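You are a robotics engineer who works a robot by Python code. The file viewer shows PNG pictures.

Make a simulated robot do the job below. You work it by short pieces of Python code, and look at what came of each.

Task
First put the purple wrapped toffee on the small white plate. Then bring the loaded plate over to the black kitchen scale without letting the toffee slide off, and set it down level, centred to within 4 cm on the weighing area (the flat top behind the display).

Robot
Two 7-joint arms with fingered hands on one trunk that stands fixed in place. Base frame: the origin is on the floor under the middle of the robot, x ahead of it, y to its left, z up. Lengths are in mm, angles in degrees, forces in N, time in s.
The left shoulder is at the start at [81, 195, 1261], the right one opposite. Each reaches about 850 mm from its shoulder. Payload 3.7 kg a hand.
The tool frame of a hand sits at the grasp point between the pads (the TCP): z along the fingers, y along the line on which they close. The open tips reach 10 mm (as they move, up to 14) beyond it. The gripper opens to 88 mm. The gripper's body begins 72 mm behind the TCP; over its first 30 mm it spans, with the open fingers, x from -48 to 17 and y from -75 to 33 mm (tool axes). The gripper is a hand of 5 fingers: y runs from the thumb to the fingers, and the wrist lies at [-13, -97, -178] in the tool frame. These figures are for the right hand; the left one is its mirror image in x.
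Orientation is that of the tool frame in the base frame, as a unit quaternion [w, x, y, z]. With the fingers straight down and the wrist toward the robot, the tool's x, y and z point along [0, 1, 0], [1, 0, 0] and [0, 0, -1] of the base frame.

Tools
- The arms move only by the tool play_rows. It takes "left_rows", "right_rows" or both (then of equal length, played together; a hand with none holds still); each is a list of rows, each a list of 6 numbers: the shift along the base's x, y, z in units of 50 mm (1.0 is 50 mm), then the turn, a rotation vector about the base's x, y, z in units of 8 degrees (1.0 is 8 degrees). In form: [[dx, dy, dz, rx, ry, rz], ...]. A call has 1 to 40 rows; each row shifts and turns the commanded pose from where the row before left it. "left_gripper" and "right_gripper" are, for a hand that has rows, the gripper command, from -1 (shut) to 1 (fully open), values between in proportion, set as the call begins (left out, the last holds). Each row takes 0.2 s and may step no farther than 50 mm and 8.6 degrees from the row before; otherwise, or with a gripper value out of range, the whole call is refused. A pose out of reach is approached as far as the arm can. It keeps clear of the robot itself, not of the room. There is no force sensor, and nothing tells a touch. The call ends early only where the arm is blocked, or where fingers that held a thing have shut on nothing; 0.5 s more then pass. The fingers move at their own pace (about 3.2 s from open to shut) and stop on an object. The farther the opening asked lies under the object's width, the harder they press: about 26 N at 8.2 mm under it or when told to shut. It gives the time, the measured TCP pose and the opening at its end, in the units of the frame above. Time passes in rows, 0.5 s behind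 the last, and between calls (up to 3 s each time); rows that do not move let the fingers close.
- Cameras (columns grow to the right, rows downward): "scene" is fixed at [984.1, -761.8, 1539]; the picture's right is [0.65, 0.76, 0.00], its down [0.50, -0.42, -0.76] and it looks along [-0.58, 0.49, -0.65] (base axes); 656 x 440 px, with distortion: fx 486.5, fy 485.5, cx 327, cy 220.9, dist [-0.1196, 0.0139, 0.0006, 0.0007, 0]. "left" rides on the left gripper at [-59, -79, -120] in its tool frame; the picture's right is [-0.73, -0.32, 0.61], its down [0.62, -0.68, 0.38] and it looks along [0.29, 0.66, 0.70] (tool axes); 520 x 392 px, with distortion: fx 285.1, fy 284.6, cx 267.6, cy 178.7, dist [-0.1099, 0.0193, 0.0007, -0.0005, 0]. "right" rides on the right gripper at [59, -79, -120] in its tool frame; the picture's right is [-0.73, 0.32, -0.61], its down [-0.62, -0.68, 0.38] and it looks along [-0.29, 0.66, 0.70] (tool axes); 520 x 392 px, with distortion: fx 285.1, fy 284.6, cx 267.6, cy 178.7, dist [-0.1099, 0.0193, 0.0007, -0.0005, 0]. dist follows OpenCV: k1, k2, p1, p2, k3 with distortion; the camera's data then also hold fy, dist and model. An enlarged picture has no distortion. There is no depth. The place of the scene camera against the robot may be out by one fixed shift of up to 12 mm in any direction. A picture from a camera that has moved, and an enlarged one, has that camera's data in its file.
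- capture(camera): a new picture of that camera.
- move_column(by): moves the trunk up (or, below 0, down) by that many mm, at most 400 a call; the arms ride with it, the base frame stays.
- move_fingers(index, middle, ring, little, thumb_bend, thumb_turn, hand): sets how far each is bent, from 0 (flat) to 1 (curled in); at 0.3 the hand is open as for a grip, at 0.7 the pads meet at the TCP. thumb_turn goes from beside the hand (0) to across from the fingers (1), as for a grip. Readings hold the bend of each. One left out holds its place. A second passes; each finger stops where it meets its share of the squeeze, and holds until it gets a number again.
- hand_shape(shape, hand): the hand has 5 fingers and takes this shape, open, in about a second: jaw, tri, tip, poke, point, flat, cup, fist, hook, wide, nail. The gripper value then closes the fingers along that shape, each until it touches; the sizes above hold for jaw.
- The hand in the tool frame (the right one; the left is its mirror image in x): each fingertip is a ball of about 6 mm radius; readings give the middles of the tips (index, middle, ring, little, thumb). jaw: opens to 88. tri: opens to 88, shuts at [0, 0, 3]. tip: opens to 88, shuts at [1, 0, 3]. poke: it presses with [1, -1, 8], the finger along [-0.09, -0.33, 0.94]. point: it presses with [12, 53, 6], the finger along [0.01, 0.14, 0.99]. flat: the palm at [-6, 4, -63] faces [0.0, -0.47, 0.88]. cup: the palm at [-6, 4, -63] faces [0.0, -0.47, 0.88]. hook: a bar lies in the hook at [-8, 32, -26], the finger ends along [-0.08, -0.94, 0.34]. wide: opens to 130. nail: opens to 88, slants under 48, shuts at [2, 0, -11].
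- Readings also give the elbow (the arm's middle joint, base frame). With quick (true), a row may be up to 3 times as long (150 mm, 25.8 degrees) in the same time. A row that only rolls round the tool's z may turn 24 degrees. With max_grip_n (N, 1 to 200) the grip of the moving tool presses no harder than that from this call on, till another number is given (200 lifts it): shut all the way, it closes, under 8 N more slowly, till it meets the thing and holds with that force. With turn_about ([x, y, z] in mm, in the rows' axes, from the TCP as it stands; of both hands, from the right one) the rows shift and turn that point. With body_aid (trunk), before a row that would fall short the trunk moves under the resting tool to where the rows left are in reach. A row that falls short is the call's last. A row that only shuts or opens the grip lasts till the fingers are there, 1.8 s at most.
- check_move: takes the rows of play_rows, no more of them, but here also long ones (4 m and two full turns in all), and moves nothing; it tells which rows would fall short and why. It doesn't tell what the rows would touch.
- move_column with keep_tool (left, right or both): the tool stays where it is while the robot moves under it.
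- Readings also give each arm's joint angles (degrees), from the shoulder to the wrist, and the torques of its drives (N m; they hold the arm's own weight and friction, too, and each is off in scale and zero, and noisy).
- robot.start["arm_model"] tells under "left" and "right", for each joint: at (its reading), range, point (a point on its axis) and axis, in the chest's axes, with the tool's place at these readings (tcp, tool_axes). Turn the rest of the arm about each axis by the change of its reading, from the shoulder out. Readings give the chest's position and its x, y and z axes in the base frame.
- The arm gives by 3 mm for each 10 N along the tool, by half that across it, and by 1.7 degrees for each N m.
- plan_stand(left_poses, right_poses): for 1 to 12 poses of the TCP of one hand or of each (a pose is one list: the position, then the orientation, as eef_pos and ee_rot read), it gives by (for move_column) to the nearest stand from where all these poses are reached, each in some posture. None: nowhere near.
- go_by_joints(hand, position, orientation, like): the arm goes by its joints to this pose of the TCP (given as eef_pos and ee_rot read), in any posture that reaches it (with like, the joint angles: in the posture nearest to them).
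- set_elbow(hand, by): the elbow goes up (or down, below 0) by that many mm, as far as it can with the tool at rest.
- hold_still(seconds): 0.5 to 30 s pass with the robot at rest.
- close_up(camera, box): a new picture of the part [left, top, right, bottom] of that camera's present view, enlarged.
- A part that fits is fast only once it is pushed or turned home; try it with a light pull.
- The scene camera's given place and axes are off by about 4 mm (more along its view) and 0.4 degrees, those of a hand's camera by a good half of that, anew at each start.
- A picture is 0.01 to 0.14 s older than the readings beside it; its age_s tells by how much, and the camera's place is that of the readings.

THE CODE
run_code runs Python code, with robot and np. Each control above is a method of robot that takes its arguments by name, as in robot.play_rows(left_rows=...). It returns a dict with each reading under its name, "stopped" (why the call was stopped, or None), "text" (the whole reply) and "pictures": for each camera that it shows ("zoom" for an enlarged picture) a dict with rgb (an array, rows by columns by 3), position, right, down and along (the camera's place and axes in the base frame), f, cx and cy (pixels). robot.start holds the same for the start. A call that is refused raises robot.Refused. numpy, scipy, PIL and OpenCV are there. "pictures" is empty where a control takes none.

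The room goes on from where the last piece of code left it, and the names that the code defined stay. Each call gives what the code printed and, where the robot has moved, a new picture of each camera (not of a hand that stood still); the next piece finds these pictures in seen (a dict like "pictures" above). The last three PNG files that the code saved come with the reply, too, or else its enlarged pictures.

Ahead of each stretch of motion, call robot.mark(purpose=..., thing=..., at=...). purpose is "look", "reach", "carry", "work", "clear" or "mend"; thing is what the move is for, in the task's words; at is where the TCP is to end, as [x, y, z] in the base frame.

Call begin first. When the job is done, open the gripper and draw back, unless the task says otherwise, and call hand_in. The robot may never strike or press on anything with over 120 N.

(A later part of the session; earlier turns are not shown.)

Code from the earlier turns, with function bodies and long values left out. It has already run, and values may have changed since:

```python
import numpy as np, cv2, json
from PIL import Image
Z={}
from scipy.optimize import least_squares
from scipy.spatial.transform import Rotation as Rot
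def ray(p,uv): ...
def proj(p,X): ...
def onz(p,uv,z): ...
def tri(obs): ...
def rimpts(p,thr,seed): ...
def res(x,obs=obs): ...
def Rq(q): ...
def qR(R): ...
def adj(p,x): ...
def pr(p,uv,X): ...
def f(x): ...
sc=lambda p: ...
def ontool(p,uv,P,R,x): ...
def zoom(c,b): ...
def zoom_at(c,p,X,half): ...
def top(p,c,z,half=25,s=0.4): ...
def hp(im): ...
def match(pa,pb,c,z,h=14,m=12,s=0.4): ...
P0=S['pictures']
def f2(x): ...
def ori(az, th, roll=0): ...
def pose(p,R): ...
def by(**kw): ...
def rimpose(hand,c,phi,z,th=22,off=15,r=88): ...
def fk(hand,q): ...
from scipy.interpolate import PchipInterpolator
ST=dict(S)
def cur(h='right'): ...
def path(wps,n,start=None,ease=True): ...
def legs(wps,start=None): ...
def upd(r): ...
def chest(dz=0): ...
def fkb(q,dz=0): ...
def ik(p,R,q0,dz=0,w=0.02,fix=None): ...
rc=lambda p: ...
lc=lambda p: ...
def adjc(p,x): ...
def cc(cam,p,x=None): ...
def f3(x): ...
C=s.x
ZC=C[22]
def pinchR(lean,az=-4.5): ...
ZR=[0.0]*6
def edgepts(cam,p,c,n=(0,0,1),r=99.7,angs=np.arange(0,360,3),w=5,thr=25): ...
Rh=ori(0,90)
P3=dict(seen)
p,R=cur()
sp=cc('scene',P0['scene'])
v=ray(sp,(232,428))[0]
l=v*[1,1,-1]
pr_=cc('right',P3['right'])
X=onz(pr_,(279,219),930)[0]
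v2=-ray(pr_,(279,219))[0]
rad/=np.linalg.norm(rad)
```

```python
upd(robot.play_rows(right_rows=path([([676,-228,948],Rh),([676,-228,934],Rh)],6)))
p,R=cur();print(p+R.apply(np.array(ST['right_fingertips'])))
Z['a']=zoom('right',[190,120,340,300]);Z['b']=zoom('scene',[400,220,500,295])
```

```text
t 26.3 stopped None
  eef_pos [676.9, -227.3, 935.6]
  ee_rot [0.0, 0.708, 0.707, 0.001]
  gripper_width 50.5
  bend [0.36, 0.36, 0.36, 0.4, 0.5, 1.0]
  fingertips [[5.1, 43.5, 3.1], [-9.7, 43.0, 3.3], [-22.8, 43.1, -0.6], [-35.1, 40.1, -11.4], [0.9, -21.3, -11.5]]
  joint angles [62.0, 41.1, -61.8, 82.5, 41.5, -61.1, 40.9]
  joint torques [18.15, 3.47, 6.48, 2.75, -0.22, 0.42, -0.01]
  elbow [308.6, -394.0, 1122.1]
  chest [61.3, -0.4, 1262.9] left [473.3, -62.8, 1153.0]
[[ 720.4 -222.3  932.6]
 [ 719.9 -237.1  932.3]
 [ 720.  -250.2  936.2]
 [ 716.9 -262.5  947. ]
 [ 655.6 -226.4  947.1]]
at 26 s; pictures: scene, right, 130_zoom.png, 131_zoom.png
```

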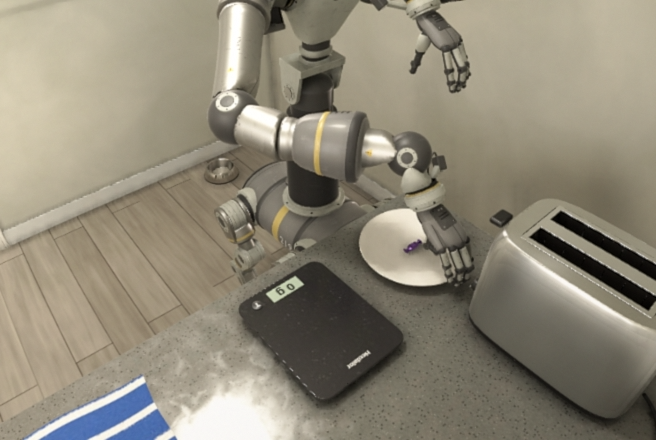

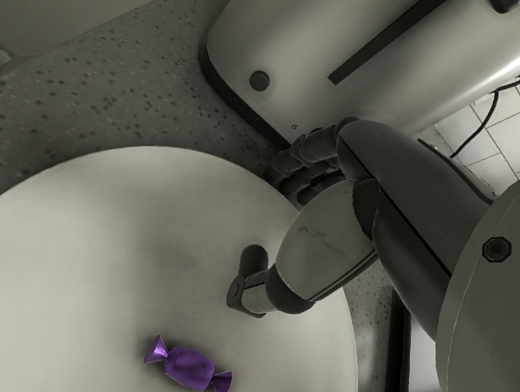

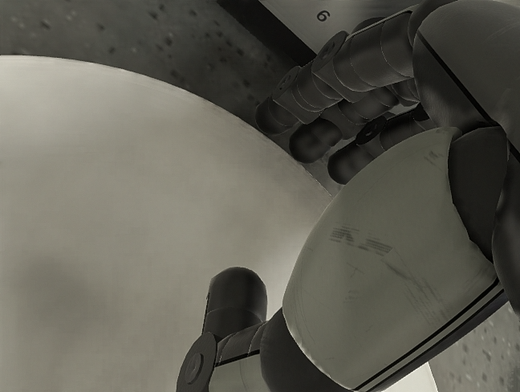

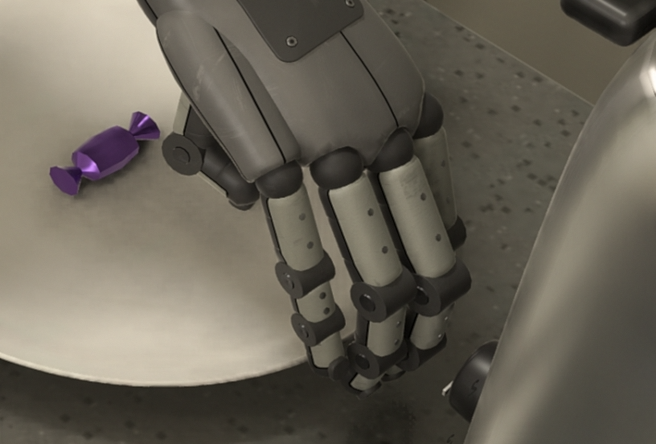

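```python
robot.mark(purpose='work',thing='small white plate (draw it to the counter edge)',at=[600,-228,934])
upd(robot.play_rows(right_rows=path([([671,-227.5,934],Rh),([600,-227.7,934],Rh)],12)))
def fitplate(c0,n0=(0,0,1),cams=('scene','left','right'),w=(14,6,4),flat=False,show=True):
    ps={}
    for cam in cams:
        p=robot.capture(camera=cam)['pictures'][cam]
        if cam!='right':
            a=np.radians(np.arange(0,360,20));X=np.array(c0)+np.c_[115*np.cos(a),115*np.sin(a),0*a]
            u=proj(cc(cam,p),X);h,wd=p['rgb'].shape[:2]
            b=[max(0,u[:,0].min()),max(0,u[:,1].min()),min(wd,u[:,0].max()),min(h,u[:,1].max())]
            if b[2]-b[0]<25 or b[3]-b[1]<25:continue
            p=zoom(cam,b)
        ps[cam]=p
    x=np.r_[c0,n0[0]/n0[2],n0[1]/n0[2]].astype(float)
    for ww in w:
        E={cam:edgepts(cam,p,x[:3],[x[3],x[4],1],w=ww,thr=18) for cam,p in ps.items()}
        def e(x):
            n=np.array([x[3],x[4],1]);o=[]
            for cam,p in ps.items():
                if len(E[cam])==0:continue
                q=cc(cam,p);v=ray(q,E[cam]);t=((x[:3]-q['position'])@n)/(v@n);o+=list(np.linalg.norm(q['position']+v*t[:,None]-x[:3],axis=1)-99.7)
            if flat:o+=list(x[3:]*1e4)
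            return np.array(o)
        s=least_squares(e,x,loss='cauchy',f_scale=0.6,x_scale=[1,1,1,.01,.01]);x=s.x
    print('plate',x[:3],'tilt deg (normal toward +x,+y)',np.degrees(np.arctan(x[3:])),{k:len(v) for k,v in E.items()},'inl',(np.abs(s.fun)<1).sum(),'med',round(np.median(np.abs(s.fun)),2))
    if show:
        n=np.array([x[3],x[4],1]);n/=np.linalg.norm(n);e1=np.cross([0,1,0],n);e1/=np.linalg.norm(e1);e2=np.cross(n,e1);a=np.radians(np.arange(0,360,6))
        X=x[:3]+99.7*(np.cos(a)[:,None]*e1+np.sin(a)[:,None]*e2)
        for cam,p in ps.items():
            im=np.ascontiguousarray(p['rgb']).copy();q=cc(cam,p);d=X-q['position']
            for u in proj(q,X)[d@q['along']>0.6*np.linalg.norm(d,axis=1)]:cv2.circle(im,(int(round(u[0])),int(round(u[1]))),1,(255,0,0),-1)
            Image.fromarray(im).save(f'fit_{cam}.png')
    return x,ps
PL,ps=fitplate([538,-230,C[20]])
```

```text
t 29.2 stopped None
  eef_pos [600.5, -227.2, 935.4]
  ee_rot [0.0, 0.708, 0.707, 0.001]
  gripper_width 48.1
  bend [0.38, 0.38, 0.36, 0.36, 0.49, 1.0]
  fingertips [[6.0, 40.3, 4.6], [-8.8, 40.9, 3.4], [-22.8, 43.1, -0.6], [-36.2, 42.9, -13.8], [0.9, -21.3, -11.5]]
  joint angles [56.0, 51.2, -62.1, 102.3, 37.6, -65.0, 51.4]
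  joint torques [15.23, 5.17, 6.26, 2.31, -0.21, 0.26, -0.03]
  elbow [269.6, -437.2, 1125.7]
  chest [61.6, -0.4, 1262.4] left [473.3, -62.8, 1153.0]
plate [ 534.9 -232.3  934.5] tilt deg (normal toward +x,+y) [ 0.4 -0.1] {'scene': 85, 'left': 59, 'right': 39} inl 173 med 0.26
at 29 s; pictures: scene, right, fit_scene.png, fit_left.png, fit_right.png
```

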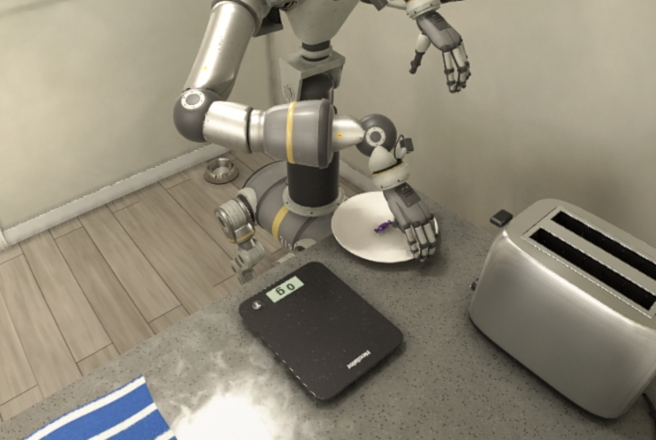

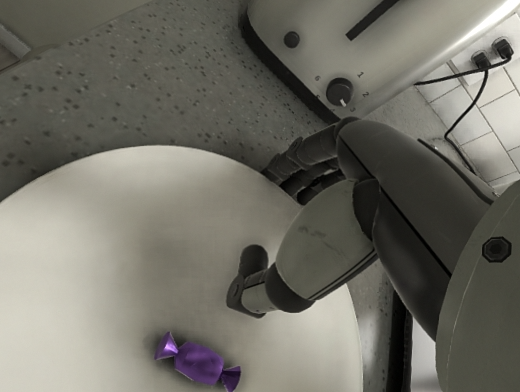

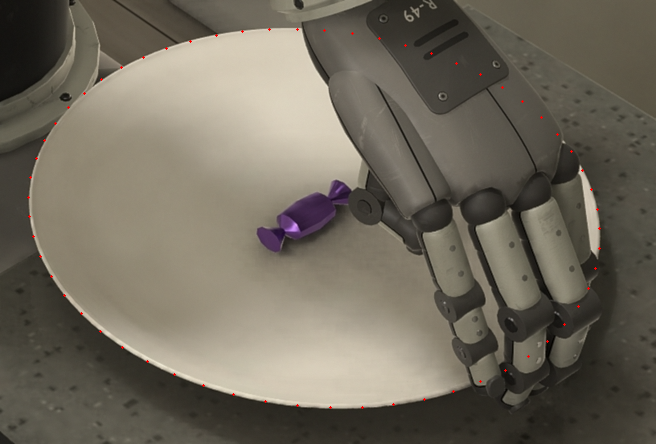

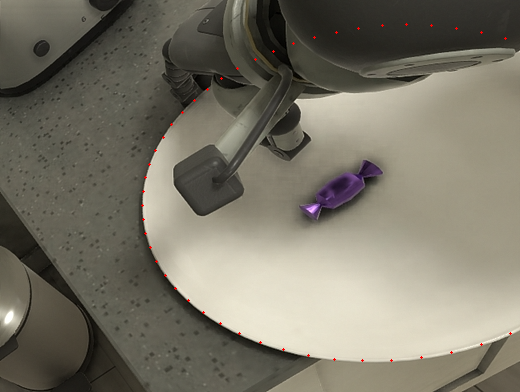

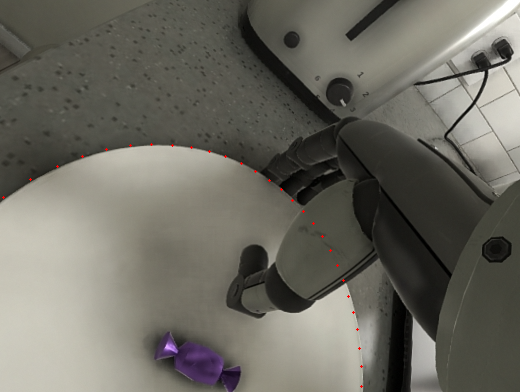

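```python
WR=np.array([-13,-97,-178.]);AX=np.array([0,0.6017,0.7987])
Rg=ori(-12,16,180);Ppre=np.array([418,-226,948.])
p,R=cur()
Rend0=R*Rot.from_rotvec(-np.pi*AX);dR=(Rg*Rend0.inv()).as_rotvec()
w0=p+R.apply(WR);w1=Ppre+Rg.apply(WR);print(w0,w1)
N=30
tt=np.linspace(0,1,N+1)
Wp=PchipInterpolator([0,0.04,0.16,0.35,0.7,0.86,0.96,1],np.array([w0,w0+[0,0,8],w0+[-6,0,52],w0+[-70,2,72],w1+[25,-8,65],w1+[1,-1,35],w1+[0,0,6],w1]))(tt)
v=np.clip(np.minimum((np.arange(N)-1.5)/3,(N-1.5-np.arange(N))/3),0,1);fr=np.r_[0,np.cumsum(v)]/v.sum()
Rs=[Rot.from_rotvec(dR*a)*R*Rot.from_rotvec(-np.pi*AX*a) for a in fr];Ps=[w-r.apply(WR) for w,r in zip(Wp,Rs)]
flip_rows=legs(list(zip(Ps[1:],Rs[1:])))
A=np.array(flip_rows);print(np.linalg.norm(A[:,:3],axis=1).max()*50,np.linalg.norm(A[:,3:],axis=1).max()*8)
tipsT=np.array([[5,49,2],[-9,50,3],[-23,50,0],[-36,48,-16],[0,0,0],[59,-79,-120]])
for i in range(0,N+1,2):
    X=Ps[i]+Rs[i].apply(tipsT);print(i,Ps[i],'minz',X[:,2].min().round(),'maxx',X[:5,0].max().round(),'cam',X[5])
print(robot.check_move(right_rows=flip_rows)['text'])
for az in [-80,-92]:
    more=legs([([462,-232,935],Rg),([470,-232,985],Rg),([560,-270,990],ori(az/2-6,16,180)),([628,-378,985],ori(az,16,180)),([628,-378,950],ori(az,16,180)),([625,-330,960],ori(az,16,180))],start=(Ppre,Rg))
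    print(az,robot.check_move(right_rows=flip_rows+more)['text'])
```

```text
[ 503.2 -240.3 1113.2] [ 279.5 -183.3 1090.3]
14.622199427560634 7.112012393243332
0 [ 600.5 -227.2  935.4] minz 932.0 maxx 650.0 cam [ 521.4 -168.3 1055.4]
2 [ 600.1 -227.2  952.1] minz 949.0 maxx 650.0 cam [ 521.  -168.3 1072.1]
4 [ 595.8 -230.4  979.6] minz 977.0 maxx 647.0 cam [ 513.  -170.4 1096.5]
6 [ 585.4 -239.4  992.3] minz 988.0 maxx 640.0 cam [ 492.1 -178.6 1100.6]
8 [ 562.  -248.9 1001.3] minz 994.0 maxx 619.0 cam [ 457.7 -190.6 1100.6]
10 [ 535.9 -257.7 1007.3] minz 995.0 maxx 593.0 cam [ 421.7 -205.4 1098.7]
12 [ 513.7 -263.6 1009.3] minz 992.0 maxx 568.0 cam [ 391.2 -220.1 1094.4]
14 [ 490.1 -262.8 1009.4] minz 986.0 maxx 539.0 cam [ 361.4 -230.5 1090.1]
16 [ 467.  -257.6 1008.1] minz 979.0 maxx 508.0 cam [ 334.5 -237.8 1086.7]
18 [ 446.7 -250.3 1005.7] minz 971.0 maxx 478.0 cam [ 313.2 -243.7 1084.8]
20 [ 431.7 -243.6 1002.7] minz 963.0 maxx 454.0 cam [ 299.9 -249.9 1084.6]
22 [ 422.9 -239.4  998.8] minz 955.0 maxx 436.0 cam [ 295.5 -257.5 1085.7]
24 [ 416.4 -234.8  990.9] minz 944.0 maxx 421.0 cam [ 295.8 -262.7 1084.7]
26 [ 415.9 -230.   979.5] minz 932.0 maxx 416.0 cam [ 304.3 -265.  1081.7]
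28 [ 417.8 -226.5  960.4] minz 912.0 maxx 418.0 cam [ 313.1 -264.5 1068.7]
30 [ 418. -226.  948.] minz 899.0 maxx 418.0 cam [ 314.2 -264.3 1057. ]
right hand would fall short: row 20, 21, 22, 23 (row 20: joint 4 at its end (1 is at the shoulder); short by 5.0 mm and 4.0 degrees; another posture of the arm reaches the last pose; with body_aid the robot looks for a place from which the rows are in reach)
right fingertips at the last pose, as now bent (base frame): [[408.0, -231.0, 906.0], [410.0, -216.0, 906.0], [409.0, -202.0, 904.0], [399.0, -186.0, 909.0], [411.0, -227.0, 970.0]]
-80 right hand would fall short: row 20, 21, 22, 23, 24, 25, 26, 27, 28 (row 20: joint 4 at its end (1 is at the shoulder); short by 5.0 mm and 4.0 degrees; another posture of the arm reaches the last pose; with body_aid the robot looks for a place from which the rows are in reach)
right fingertips at the last pose, as now bent (base frame): [[616.0, -325.0, 918.0], [631.0, -321.0, 918.0], [644.0, -315.0, 916.0], [654.0, -300.0, 921.0], [621.0, -325.0, 982.0]]
-92 right hand would fall short: row 20, 21, 22, 23, 24, 25, 26, 27, 28 (row 20: joint 4 at its end (1 is at the shoulder); short by 5.0 mm and 4.0 degrees; another posture of the arm reaches the last pose; with body_aid the robot looks for a place from which the rows are in reach)
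right fingertips at the last pose, as now bent (base frame): [[618.0, -323.0, 918.0], [633.0, -323.0, 918.0], [647.0, -320.0, 916.0], [660.0, -307.0, 921.0], [623.0, -325.0, 982.0]]
at 29 s; pictures: scene
```

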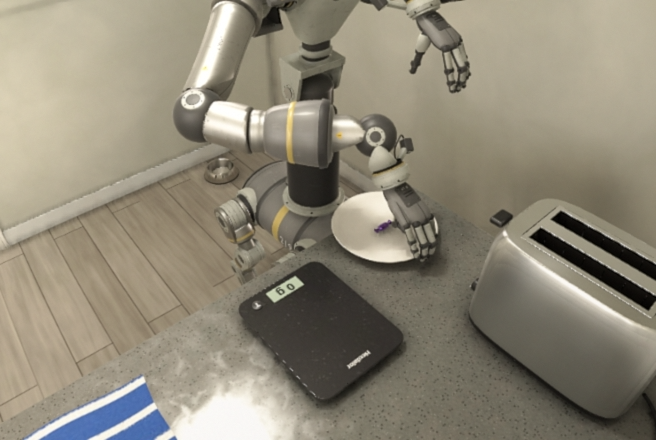

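```python
robot.mark(purpose='clear',thing='small white plate (far rim)',at=[600,-227,995])
upd(robot.move_fingers(index=0.32,middle=0.32,ring=0.32,little=0.32,thumb_bend=0.85,thumb_turn=1.0,hand='right'))
upd(robot.move_column(by=60))
def mkflip(Rg,Ppre,N=26):
    p,R=cur()
    Rend0=R*Rot.from_rotvec(-np.pi*AX);dR=(Rg*Rend0.inv()).as_rotvec()
    w0=p+R.apply(WR);w1=Ppre+Rg.apply(WR)
    tt=np.linspace(0,1,N+1)
    Wp=PchipInterpolator([0,0.05,0.3,0.66,0.84,0.96,1],np.array([w0,w0+[-6,0,1],w0+[-85,8,5],w1+[25,-8,62],w1+[2,-1,33],w1+[0,0,5],w1]))(tt)
    v=np.clip(np.minimum((np.arange(N)+1)/3,(N-np.arange(N))/3),0,1);fr=np.r_[0,np.cumsum(v)]/v.sum()
    Rs=[Rot.from_rotvec(dR*a)*R*Rot.from_rotvec(-np.pi*AX*a) for a in fr];Ps=[w-r.apply(WR) for w,r in zip(Wp,Rs)]
    rows=legs(list(zip(Ps[1:],Rs[1:])))
    A=np.array(rows);print(np.linalg.norm(A[:,:3],axis=1).max()*50,np.linalg.norm(A[:,3:],axis=1).max()*8)
    for i in range(0,N+1,2):
        X=Ps[i]+Rs[i].apply(tipsT);print(i,Ps[i],'minz',X[:,2].min().round(),'maxx',X[:5,0].max().round())
    return rows
flip_rows=mkflip(Rg,Ppre)
print(robot.check_move(right_rows=flip_rows)['text'])
for az in [-80,-92]:
    more=legs([([462,-232,935],Rg),([470,-232,985],Rg),([560,-270,990],ori(az/2-6,16,180)),([628,-378,985],ori(az,16,180)),([628,-378,950],ori(az,16,180)),([625,-330,960],ori(az,16,180))],start=(Ppre,Rg))
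    print(az,robot.check_move(right_rows=flip_rows+more)['text'])
```

```text
t 30.2 stopped None
  eef_pos [600.5, -227.1, 935.3]
  ee_rot [0.0, 0.708, 0.707, 0.001]
  gripper_width 17.6
  bend [0.34, 0.33, 0.32, 0.32, 0.86, 1.0]
  fingertips [[4.7, 44.0, 4.0], [-8.4, 46.5, 2.2], [-22.8, 47.8, 0.5], [-35.9, 47.3, -16.0], [5.3, 13.7, -9.7]]
  joint angles [56.0, 51.2, -62.1, 102.2, 37.6, -65.0, 51.4]
  joint torques [15.86, 5.14, 6.7, 2.17, -0.33, 0.4, -0.04]
  elbow [269.6, -437.2, 1125.7]
  chest [61.6, -0.4, 1262.4] left [473.3, -62.8, 1153.0]
t 31.5 stopped None
  eef_pos [599.8, -228.1, 991.5]
  ee_rot [-0.002, 0.708, 0.706, -0.004]
  gripper_width 17.8
  bend [0.34, 0.33, 0.32, 0.31, 0.97, 0.73]
  fingertips [[4.7, 44.0, 4.0], [-8.4, 46.5, 2.2], [-22.8, 47.8, 0.5], [-35.9, 47.3, -16.0], [10.5, 13.0, -6.6]]
  joint angles [39.4, 39.9, -40.6, 95.6, 32.1, -71.8, 36.2]
  joint torques [16.58, 5.1, 6.01, 3.33, -0.21, 0.45, 0.03]
  elbow [238.2, -393.8, 1126.7]
  chest [36.2, 0.4, 1322.8] left [476.0, -63.7, 1211.8]
14.180236328061788 7.106682314162402
0 [ 599.8 -228.1  991.5] minz 988.0 maxx 650.0
2 [ 587.6 -232.7  992.2] minz 989.0 maxx 640.0
4 [ 564.6 -241.   993.2] minz 988.0 maxx 620.0
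6 [ 537.3 -248.   995.2] minz 986.0 maxx 595.0
8 [ 512.6 -254.   997.6] minz 984.0 maxx 569.0
10 [ 489.1 -255.8  998.9] minz 980.0 maxx 542.0
12 [ 465.4 -253.   998.8] minz 974.0 maxx 513.0
14 [ 444.1 -247.8  997.6] minz 967.0 maxx 483.0
16 [ 428.1 -242.7  995.7] minz 959.0 maxx 457.0
18 [ 419.3 -239.6  992.9] minz 952.0 maxx 439.0
20 [ 413.5 -236.2  985.7] minz 941.0 maxx 424.0
22 [ 413.2 -232.5  975.3] minz 928.0 maxx 416.0
24 [ 416.3 -228.3  959.3] minz 911.0 maxx 416.0
26 [ 418. -226.  948.] minz 899.0 maxx 418.0
every row is in reach
right fingertips at the last pose, as now bent (base frame): [[408.0, -229.0, 907.0], [409.0, -215.0, 904.0], [409.0, -201.0, 904.0], [397.0, -185.0, 910.0], [405.0, -234.0, 940.0]]
-80 every row is in reach
right fingertips at the last pose, as now bent (base frame): [[618.0, -322.0, 919.0], [631.0, -318.0, 916.0], [644.0, -313.0, 916.0], [654.0, -295.0, 922.0], [611.0, -322.0, 952.0]]
-92 every row is in reach
right fingertips at the last pose, as now bent (base frame): [[619.0, -321.0, 919.0], [633.0, -320.0, 916.0], [647.0, -317.0, 916.0], [661.0, -302.0, 922.0], [613.0, -319.0, 952.0]]
at 32 s; pictures: scene, right, left
```

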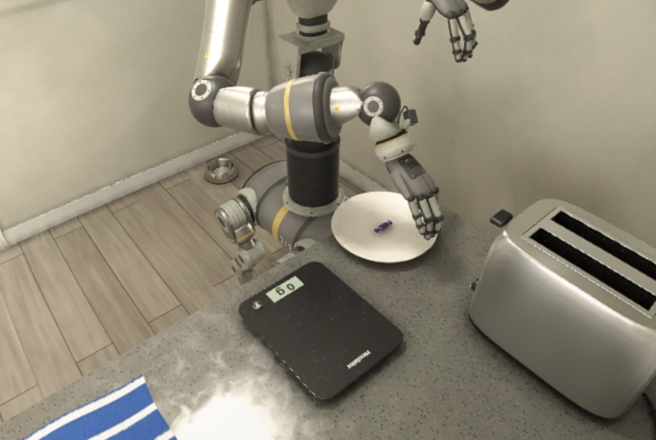

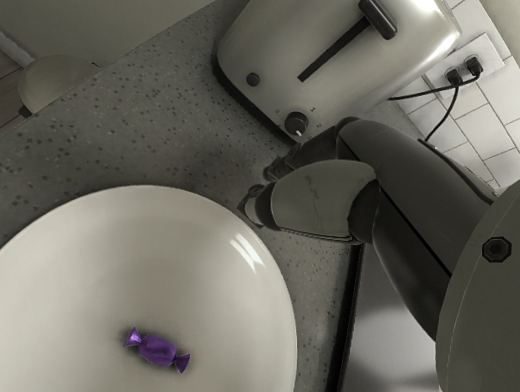

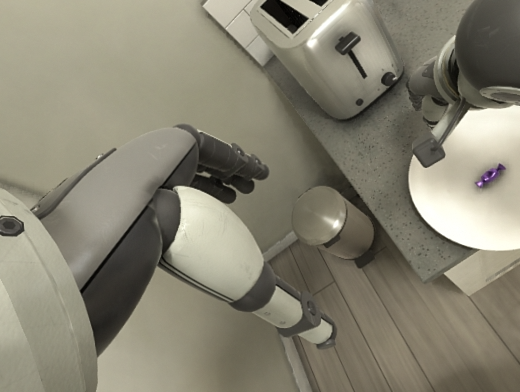

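```python
robot.mark(purpose='reach',thing='small white plate (overhanging rim)',at=[462,-232,935])
upd(robot.play_rows(right_rows=flip_rows))
PL,ps=fitplate(PL[:3])
```

```text
t 37.2 stopped None
  eef_pos [417.2, -226.0, 950.6]
  ee_rot [0.376, -0.504, 0.62, -0.469]
  gripper_width 43.0
  bend [0.33, 0.33, 0.32, 0.32, 0.94, 0.22]
  fingertips [[5.5, 46.3, 3.1], [-8.4, 46.5, 2.2], [-22.8, 47.8, 0.5], [-37.0, 47.5, -15.5], [46.8, 14.8, -18.8]]
  joint angles [45.8, 59.1, -90.4, 131.1, 8.4, -79.6, -82.9]
  joint torques [9.5, 5.95, 4.38, 2.81, -0.43, -0.03, -0.04]
  elbow [192.8, -467.1, 1182.1]
  chest [35.9, -0.2, 1321.8] left [474.9, -63.5, 1215.1]
plate [ 535.4 -232.6  935.3] tilt deg (normal toward +x,+y) [ 0.2 -0.1] {'scene': 120, 'left': 89, 'right': 120} inl 300 med 0.41
at 37 s; pictures: scene, right, fit_scene.png, fit_left.png, fit_right.png
```

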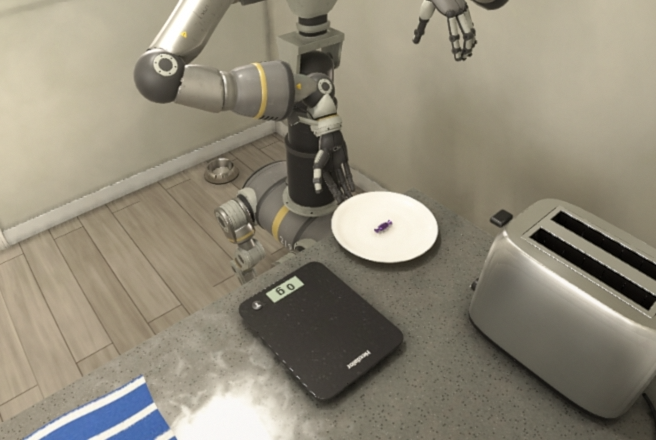

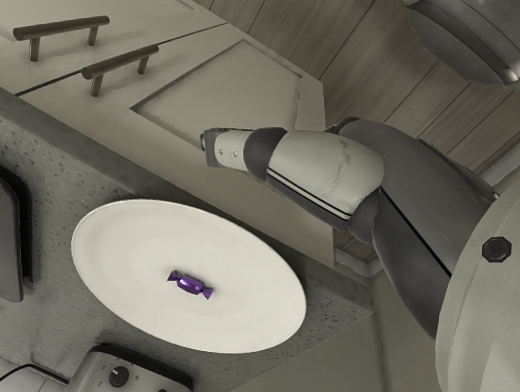

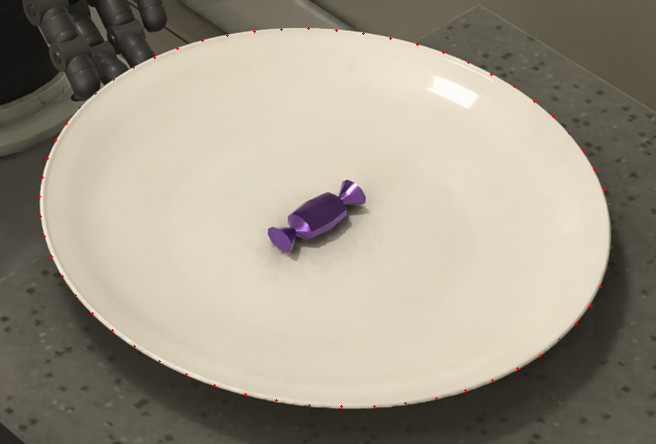

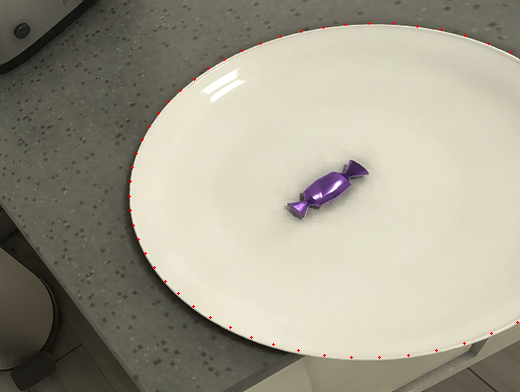

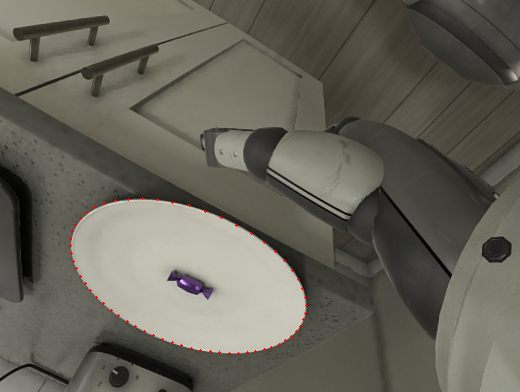

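```python
upd(robot.hand_shape(shape='jaw',hand='right'))
```

```text
t 38.1 stopped None
  eef_pos [417.1, -226.5, 950.1]
  ee_rot [0.376, -0.504, 0.621, -0.468]
  gripper_width 80.5
  bend [0.3, 0.3, 0.3, 0.33, 0.35, 0.92]
  fingertips [[4.7, 49.4, 2.2], [-9.3, 50.1, 2.6], [-22.7, 50.0, -0.3], [-35.7, 45.4, -14.7], [3.9, -46.8, 2.4]]
  joint angles [45.7, 59.2, -90.4, 131.0, 8.4, -79.5, -82.8]
  joint torques [9.84, 5.95, 4.31, 3.12, -0.4, -0.08, -0.06]
  elbow [192.8, -467.1, 1182.1]
  chest [35.9, -0.3, 1321.8] left [474.9, -63.6, 1215.0]
at 38 s; pictures: scene, right
```

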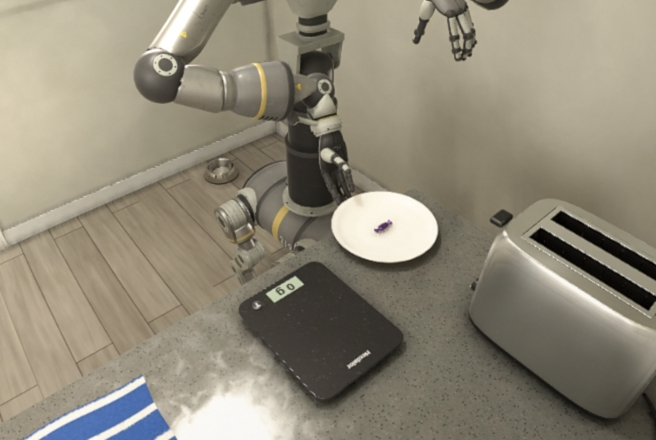

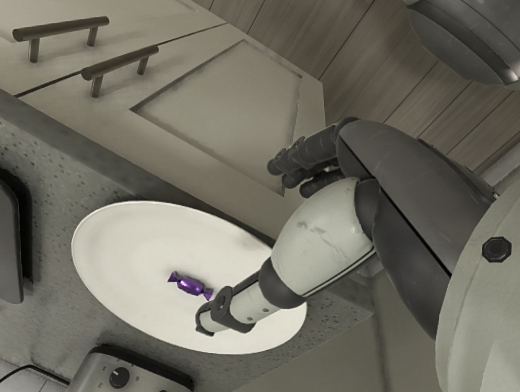

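```python
Rg=ori(-9,7,180);Gg=np.array([456.8,-232,925.0])
rows=path([([425,-229,938],ori(-10,10,180)),([440,-231,931.5],Rg),(Gg,Rg)],11)
print(robot.check_move(right_rows=rows)['text'])
upd(robot.play_rows(right_rows=rows,right_gripper=-0.48))
p,R=cur();print(p+R.apply(np.array(ST['right_fingertips'])))
PL,ps=fitplate(PL[:3],show=False)
Z['a']=zoom('right',[170,120,340,330]);Z['b']=zoom('scene',[300,160,390,230])
for n in 'ab':Image.fromarray(Z[n]['rgb']).save(n+'.png')
```

```text
every row is in reach
right fingertips at the last pose, as now bent (base frame): [[452.0, -236.0, 877.0], [455.0, -222.0, 875.0], [454.0, -208.0, 875.0], [442.0, -193.0, 883.0], [464.0, -234.0, 975.0]]
t 40.9 stopped None
  eef_pos [457.0, -232.7, 924.9]
  ee_rot [0.431, -0.487, 0.569, -0.504]
  gripper_width 19.7
  bend [0.59, 0.59, 0.6, 0.6, 0.61, 1.0]
  fingertips [[5.6, 17.2, 4.0], [-8.5, 17.2, 4.3], [-22.7, 17.6, 0.0], [-35.8, 18.7, -10.2], [0.0, -17.9, 2.8]]
  joint angles [43.3, 56.9, -91.8, 120.9, -5.0, -70.5, -80.7]
  joint torques [10.44, 5.61, 4.88, 3.08, -0.41, -0.03, -0.15]
  elbow [193.9, -458.0, 1166.0]
  chest [35.9, -0.3, 1321.8] left [475.0, -63.6, 1215.0]
[[ 458.  -238.5  907.3]
 [ 460.5 -224.6  907.3]
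 [ 458.4 -210.   907.4]
 [ 450.3 -195.4  907.6]
 [ 461.9 -233.5  942.3]]
plate [ 535.2 -232.7  935.2] tilt deg (normal toward +x,+y) [0.2 0. ] {'scene': 118, 'left': 84, 'right': 112} inl 288 med 0.4
at 41 s; pictures: scene, right, a.png, b.png
```

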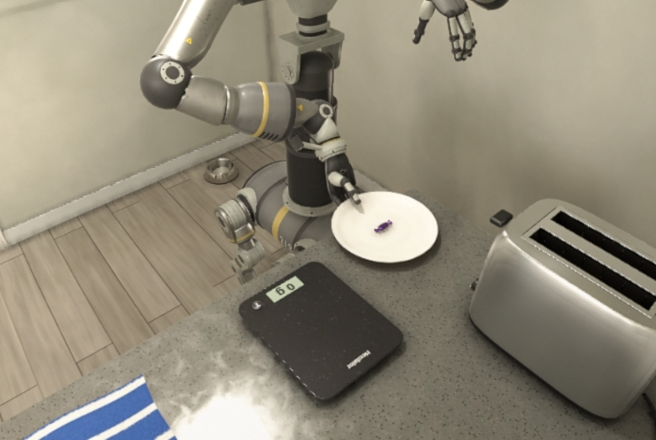

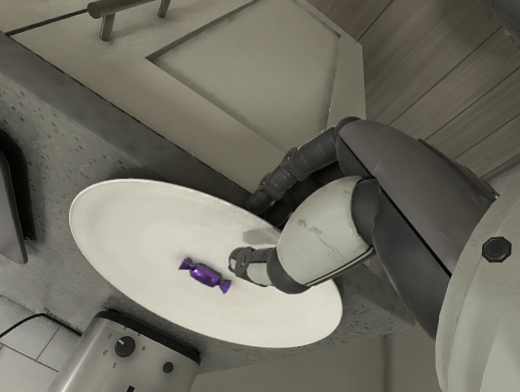

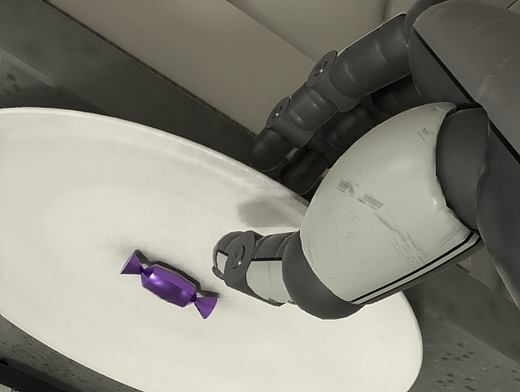

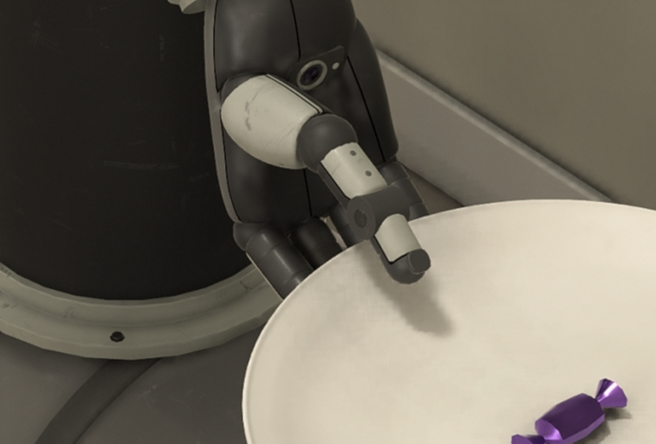

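```python
upd(robot.play_rows(right_rows=[ZR],right_gripper=-1))
def look(c,n=(0,0,1),w=(14,6,4)):
    global PL
    p,R=cur();print('tips',p+R.apply(np.array(ST['right_fingertips'])))
    PL,ps=fitplate(c,n,show=True,w=w)
    nn=np.array([PL[3],PL[4],1]);nn/=np.linalg.norm(nn)
    print('in tool: centre',R.inv().apply(PL[:3]-p),'normal',R.inv().apply(nn)*100)
    Z['a']=zoom('right',[170,120,340,330]);Z['b']=zoom_at('scene',cc('scene',P0['scene']),p,32)
    Image.open('fit_scene.png').save('c.png')
    for n_ in 'ab':Image.fromarray(Z[n_]['rgb']).save(n_+'.png')
    return R.inv().apply(PL[:3]-p),R.inv().apply(nn)
ct,nt=look(PL[:3])
```

```text
t 43.0 stopped None
  eef_pos [456.8, -230.5, 925.9]
  ee_rot [0.43, -0.49, 0.57, -0.501]
  gripper_width 0.1
  bend [0.68, 0.7, 0.7, 0.72, 0.7, 1.0]
  fingertips [[6.0, 5.2, 4.9], [-10.1, 5.0, 3.1], [-22.5, 3.9, 0.6], [-36.1, 1.0, -10.1], [0.4, -4.8, 2.6]]
  joint angles [43.4, 56.8, -91.7, 121.0, -4.4, -70.7, -81.0]
  joint torques [12.27, 6.15, 6.11, 3.65, -0.89, -0.12, -0.14]
  elbow [193.9, -458.0, 1166.0]
  chest [36.1, -0.3, 1321.8] left [475.1, -63.6, 1214.9]
tips [[ 460.  -237.1  920.1]
 [ 460.7 -220.9  920.5]
 [ 460.3 -208.3  921.9]
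 [ 452.2 -193.3  926.2]
 [ 459.9 -231.4  930.3]]
plate [ 534.9 -232.7  937.7] tilt deg (normal toward +x,+y) [-0.7 -2.9] {'scene': 116, 'left': 88, 'right': 114} inl 274 med 0.44
in tool: centre [ -9.6 -21.7  75.4] normal [  5.3 -99.  -13.4]
at 43 s; pictures: scene, right, c.png, a.png, b.png
```

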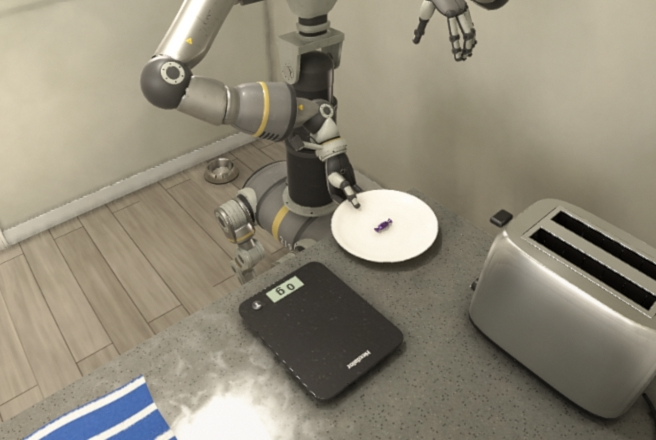

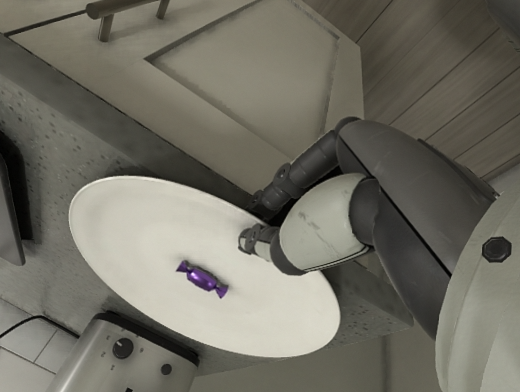

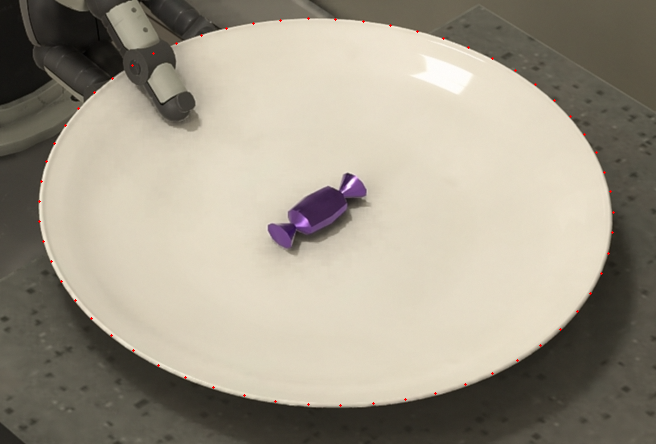

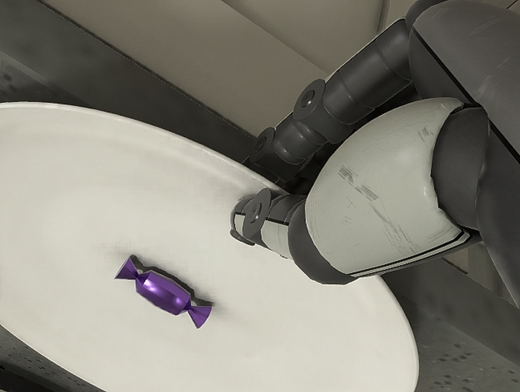

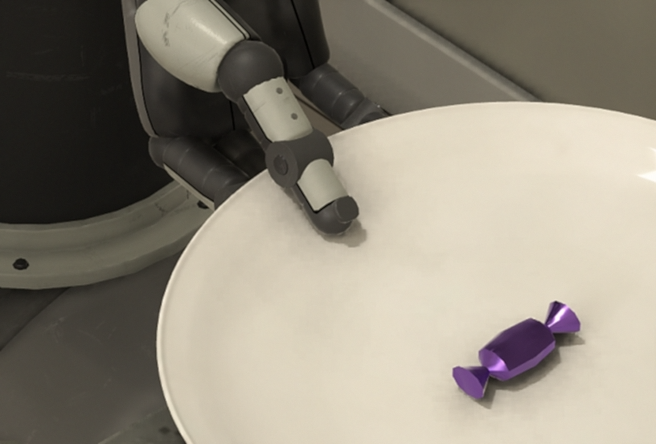

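```python
robot.mark(purpose='carry',thing='small white plate with the toffee',at=[632,-375,944])
upd(robot.play_rows(right_rows=[[0,0,d/50,-3*d/16/8,0,0] for d in (2,4,5,5)]))
p,R=cur();ct,nt=look(p+R.apply(ct),R.apply(nt))
```

```text
t 44.1 stopped None
  eef_pos [456.9, -230.9, 940.9]
  ee_rot [0.417, -0.5, 0.556, -0.516]
  gripper_width 0.1
  bend [0.68, 0.7, 0.71, 0.72, 0.7, 1.0]
  fingertips [[4.8, 4.7, 4.4], [-10.1, 5.0, 3.1], [-22.5, 3.9, 0.6], [-36.1, 1.0, -10.1], [0.5, -4.8, 1.5]]
  joint angles [44.8, 56.9, -91.6, 123.4, -3.1, -74.9, -84.0]
  joint torques [12.96, 5.39, 5.91, 3.12, -1.0, -0.42, -0.12]
  elbow [199.0, -457.0, 1171.1]
  chest [36.1, -0.4, 1321.8] left [475.1, -63.7, 1214.9]
tips [[ 459.9 -236.5  936. ]
 [ 460.8 -221.6  935. ]
 [ 460.4 -208.9  935.8]
 [ 452.3 -193.7  939.2]
 [ 458.9 -231.5  945.5]]
plate [ 534.2 -231.7  954.8] tilt deg (normal toward +x,+y) [-1.4 -1.9] {'scene': 66, 'left': 88, 'right': 81} inl 207 med 0.43
in tool: centre [-10.2 -23.5  74.3] normal [  8.9 -98.7 -13.7]
at 44 s; pictures: scene, right, c.png, a.png, b.png
```

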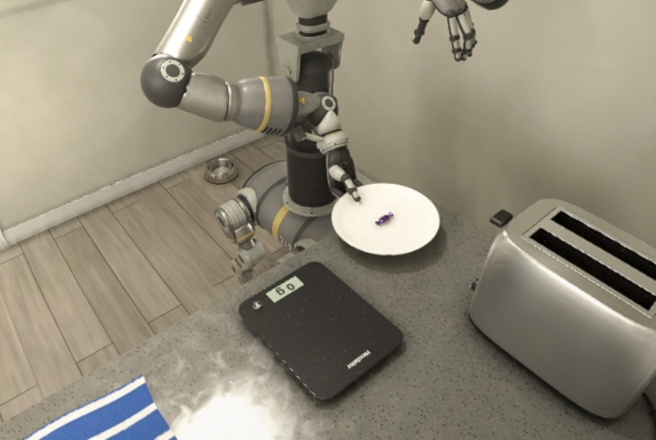

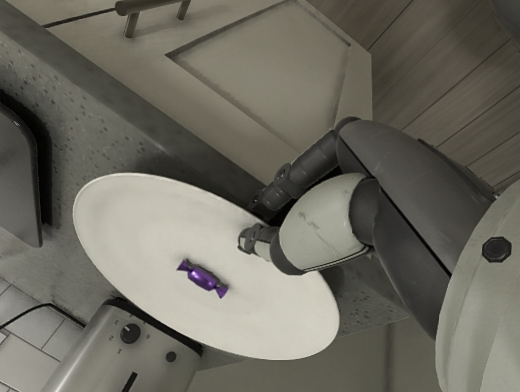

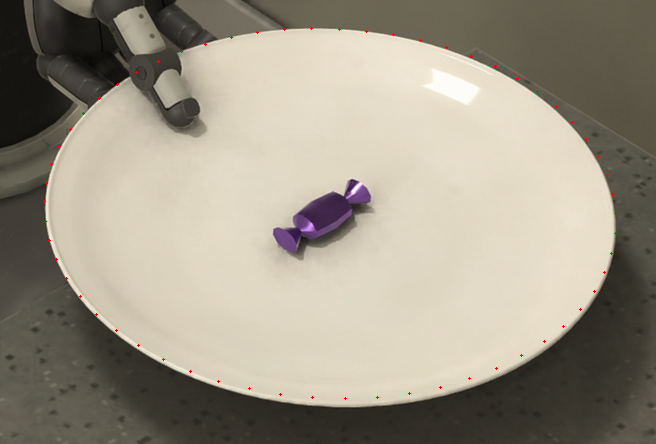

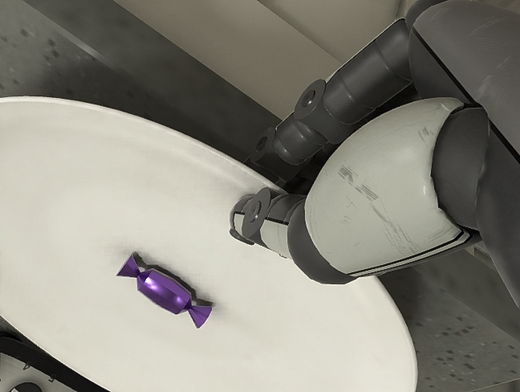

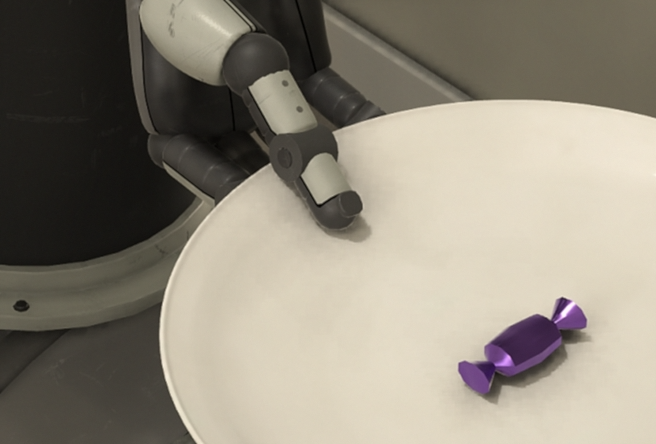

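```python
ct,nt=look([535,-233,952],(0,0,1),w=(20,14,8,4))
Z['scale2']=zoom('scene',[225,250,420,410])
im=top(cc('scene',Z['scale2']),(630,-470),933.3,140,0.4)
for v in range(500,770,20):
    k=int((v-490)/0.4);cv2.line(im,(k,0),(k,10),(255,0,0),1);cv2.putText(im,str(v),(k-12,24),0,0.35,(255,255,0),1)
for v in range(-600,-330,20):
    k=int((v+610)/0.4);cv2.line(im,(0,k),(10,k),(255,0,0),1);cv2.putText(im,str(v),(12,k+4),0,0.35,(255,255,0),1)
Image.fromarray(im).save('d.png');Image.open('c.png').save('e.png')
```

```text
tips [[ 459.9 -236.5  936. ]
 [ 460.8 -221.6  935. ]
 [ 460.4 -208.9  935.8]
 [ 452.3 -193.7  939.2]
 [ 458.9 -231.5  945.5]]
plate [ 534.2 -231.7  954.8] tilt deg (normal toward +x,+y) [-1.4 -1.9] {'scene': 68, 'left': 89, 'right': 84} inl 209 med 0.46
in tool: centre [-10.2 -23.5  74.3] normal [  8.9 -98.7 -13.7]
at 44 s; pictures: b.png, d.png, e.png
```

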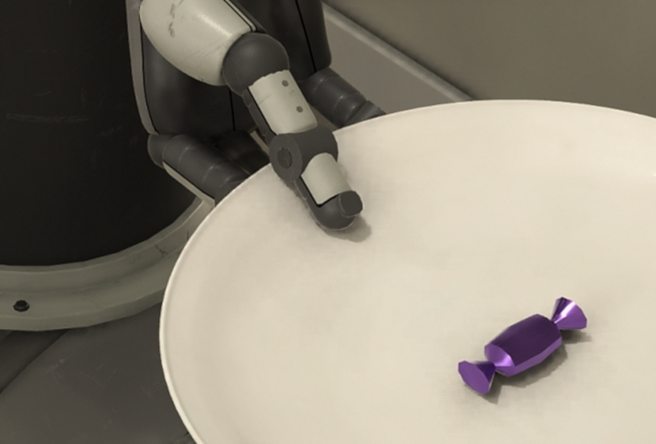

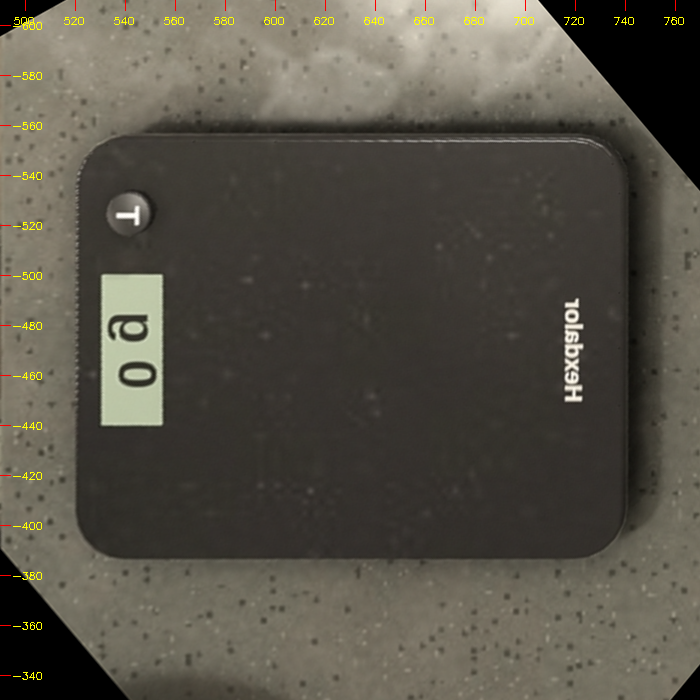

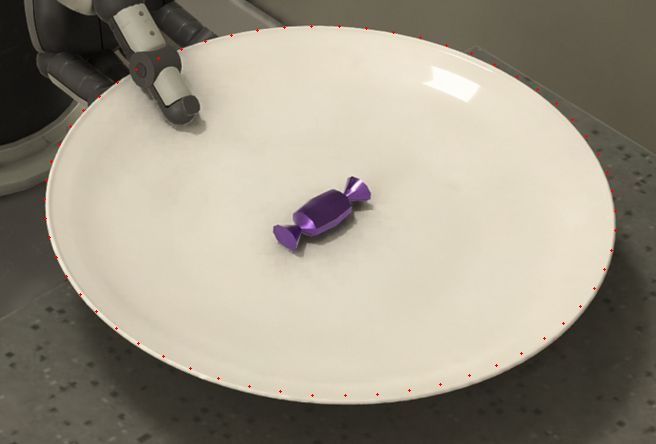

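```python
def fitsep(c,n=(0,0,1)):
    out={}
    for cam in ('scene','left','right'):
        try: out[cam]=fitplate(c,n,cams=(cam,),show=False,w=(16,8,4))[0]
        except Exception as e: print(cam,'no fit',type(e))
    return out
F=fitsep([535,-232,953]);print(cur()[0])
r=robot.capture(camera='right');print(r['text'][:700])
```

```text
plate [ 534.  -230.8  952.2] tilt deg (normal toward +x,+y) [ 0.1 -2.1] {'scene': 116} inl 116 med 0.08
plate [ 535.1 -231.7  952.9] tilt deg (normal toward +x,+y) [-0.9 -0.8] {'left': 88} inl 88 med 0.09
plate [ 536.6 -230.9  955.4] tilt deg (normal toward +x,+y) [-0.6 -1.7] {'right': 114} inl 112 med 0.17
[ 456.9 -230.9  940.9]
taken
at 44 s; pictures: 196_zoom.png, 198_zoom.png
```

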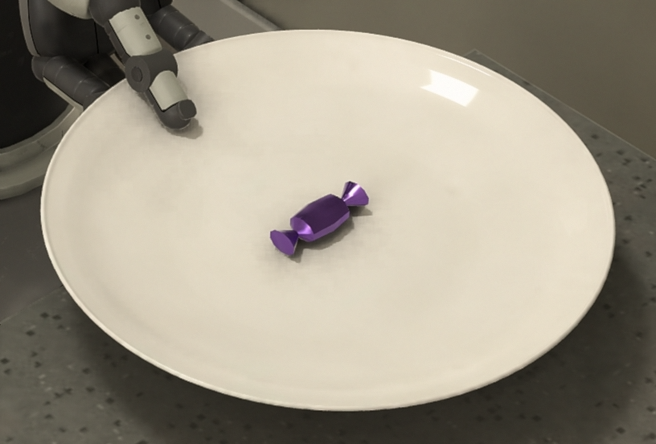

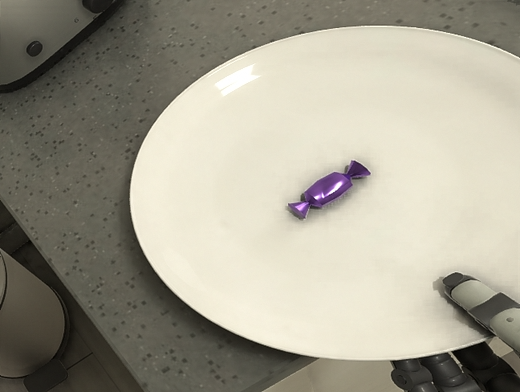

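```python
p,R=cur();c0=np.array([534.5,-231.2,952.5]);n0=np.r_[np.tan(np.radians([-0.4,-1.5])),1];n0/=np.linalg.norm(n0)
ct=R.inv().apply(c0-p);nt=R.inv().apply(n0)
lev=np.cross(n0,[0,0,1]);zt=R.apply([0,0,1]);az0=np.degrees(np.arctan2(zt[1],zt[0]))
N=22;t=np.linspace(0,1,N+1)
sm=lambda u:(lambda u:u*u*(3-2*u))(np.clip(u,0,1))
h=sm((t-0.04)/0.86);c1=np.array([648,-449.5])
zz=PchipInterpolator([0,0.08,0.25,0.7,0.92,1],[952.5,962,985,985,970,967])(t)
Rs=[Rot.from_euler('z',(-86-az0)*h[i],degrees=True)*Rot.from_rotvec(lev*sm(t[i]/0.2))*R for i in range(N+1)]
Ps=[np.r_[c0[:2]+(c1-c0[:2])*h[i],zz[i]]-Rs[i].apply(ct) for i in range(N+1)]
rows=legs(list(zip(Ps[1:],Rs[1:])));A=np.array(rows);print(np.linalg.norm(A[:,:3],axis=1).max()*50,np.linalg.norm(A[:,3:],axis=1).max()*8,Ps[-1],Ps[-1]+Rs[-1].apply(WR))
chk=robot.check_move(right_rows=rows+[[0,0,-0.3,0,0,0],[0,0.8,0.3,0,0,0]])['text'];print(chk)
if chk.startswith('every row'):
    upd(robot.play_rows(right_rows=rows))
    p,R=cur();print('expected',p+R.apply(ct));F=fitsep(p+R.apply(ct),R.apply(nt))
    Z['b']=zoom('scene',[225,200,440,410]);Z['a']=zoom('right',[150,100,340,330])
```

```text
18.61262053902665 6.089894025907596 [ 630.4 -373.8  955.9] [ 640.1 -207.8 1072.6]
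every row is in reach
right fingertips at the last pose, as now bent (base frame): [[625.0, -338.0, 952.0], [640.0, -336.0, 951.0], [653.0, -332.0, 951.0], [665.0, -322.0, 954.0], [630.0, -337.0, 961.0]]
t 48.9 stopped None
  eef_pos [630.3, -373.2, 956.9]
  ee_rot [-0.003, -0.052, 0.747, -0.663]
  gripper_width 0.1
  bend [0.67, 0.7, 0.71, 0.72, 0.7, 1.0]
  fingertips [[4.8, 4.7, 4.4], [-10.1, 5.0, 3.1], [-24.3, 2.8, -0.1], [-36.1, 1.0, -10.1], [0.2, -5.2, 1.9]]
  joint angles [63.2, 13.9, -69.6, 28.3, 20.8, -87.0, -74.3]
  joint torques [24.87, 1.04, 2.21, 2.02, -1.11, -0.5, -0.1]
  elbow [352.6, -246.0, 1175.0]
  chest [35.1, -0.4, 1323.5] left [475.2, -63.7, 1214.8]
expected [ 647.7 -448.9  968.1]
plate [ 648.  -453.2  971.3] tilt deg (normal toward +x,+y) [-1.7  0.3] {'scene': 116} inl 116 med 0.08
numpy/_core/fromnumeric.py:3860: RuntimeWarning: Mean of empty slice.
  return _methods._mean(a, axis=axis, dtype=dtype,
numpy/_core/_methods.py:144: RuntimeWarning: invalid value encountered in scalar divide
  ret = ret.dtype.type(ret / rcount)
plate [ 338.  -159.7 1263.5] tilt deg (normal toward +x,+y) [-50.6  -2.7] {'left': 0} inl 0 med nan
plate [ 648.2 -452.7  969.5] tilt deg (normal toward +x,+y) [-2. -0.] {'right': 92} inl 80 med 0.29
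at 49 s; pictures: scene, right, 206_zoom.png, 208_zoom.png, 209_zoom.png
```

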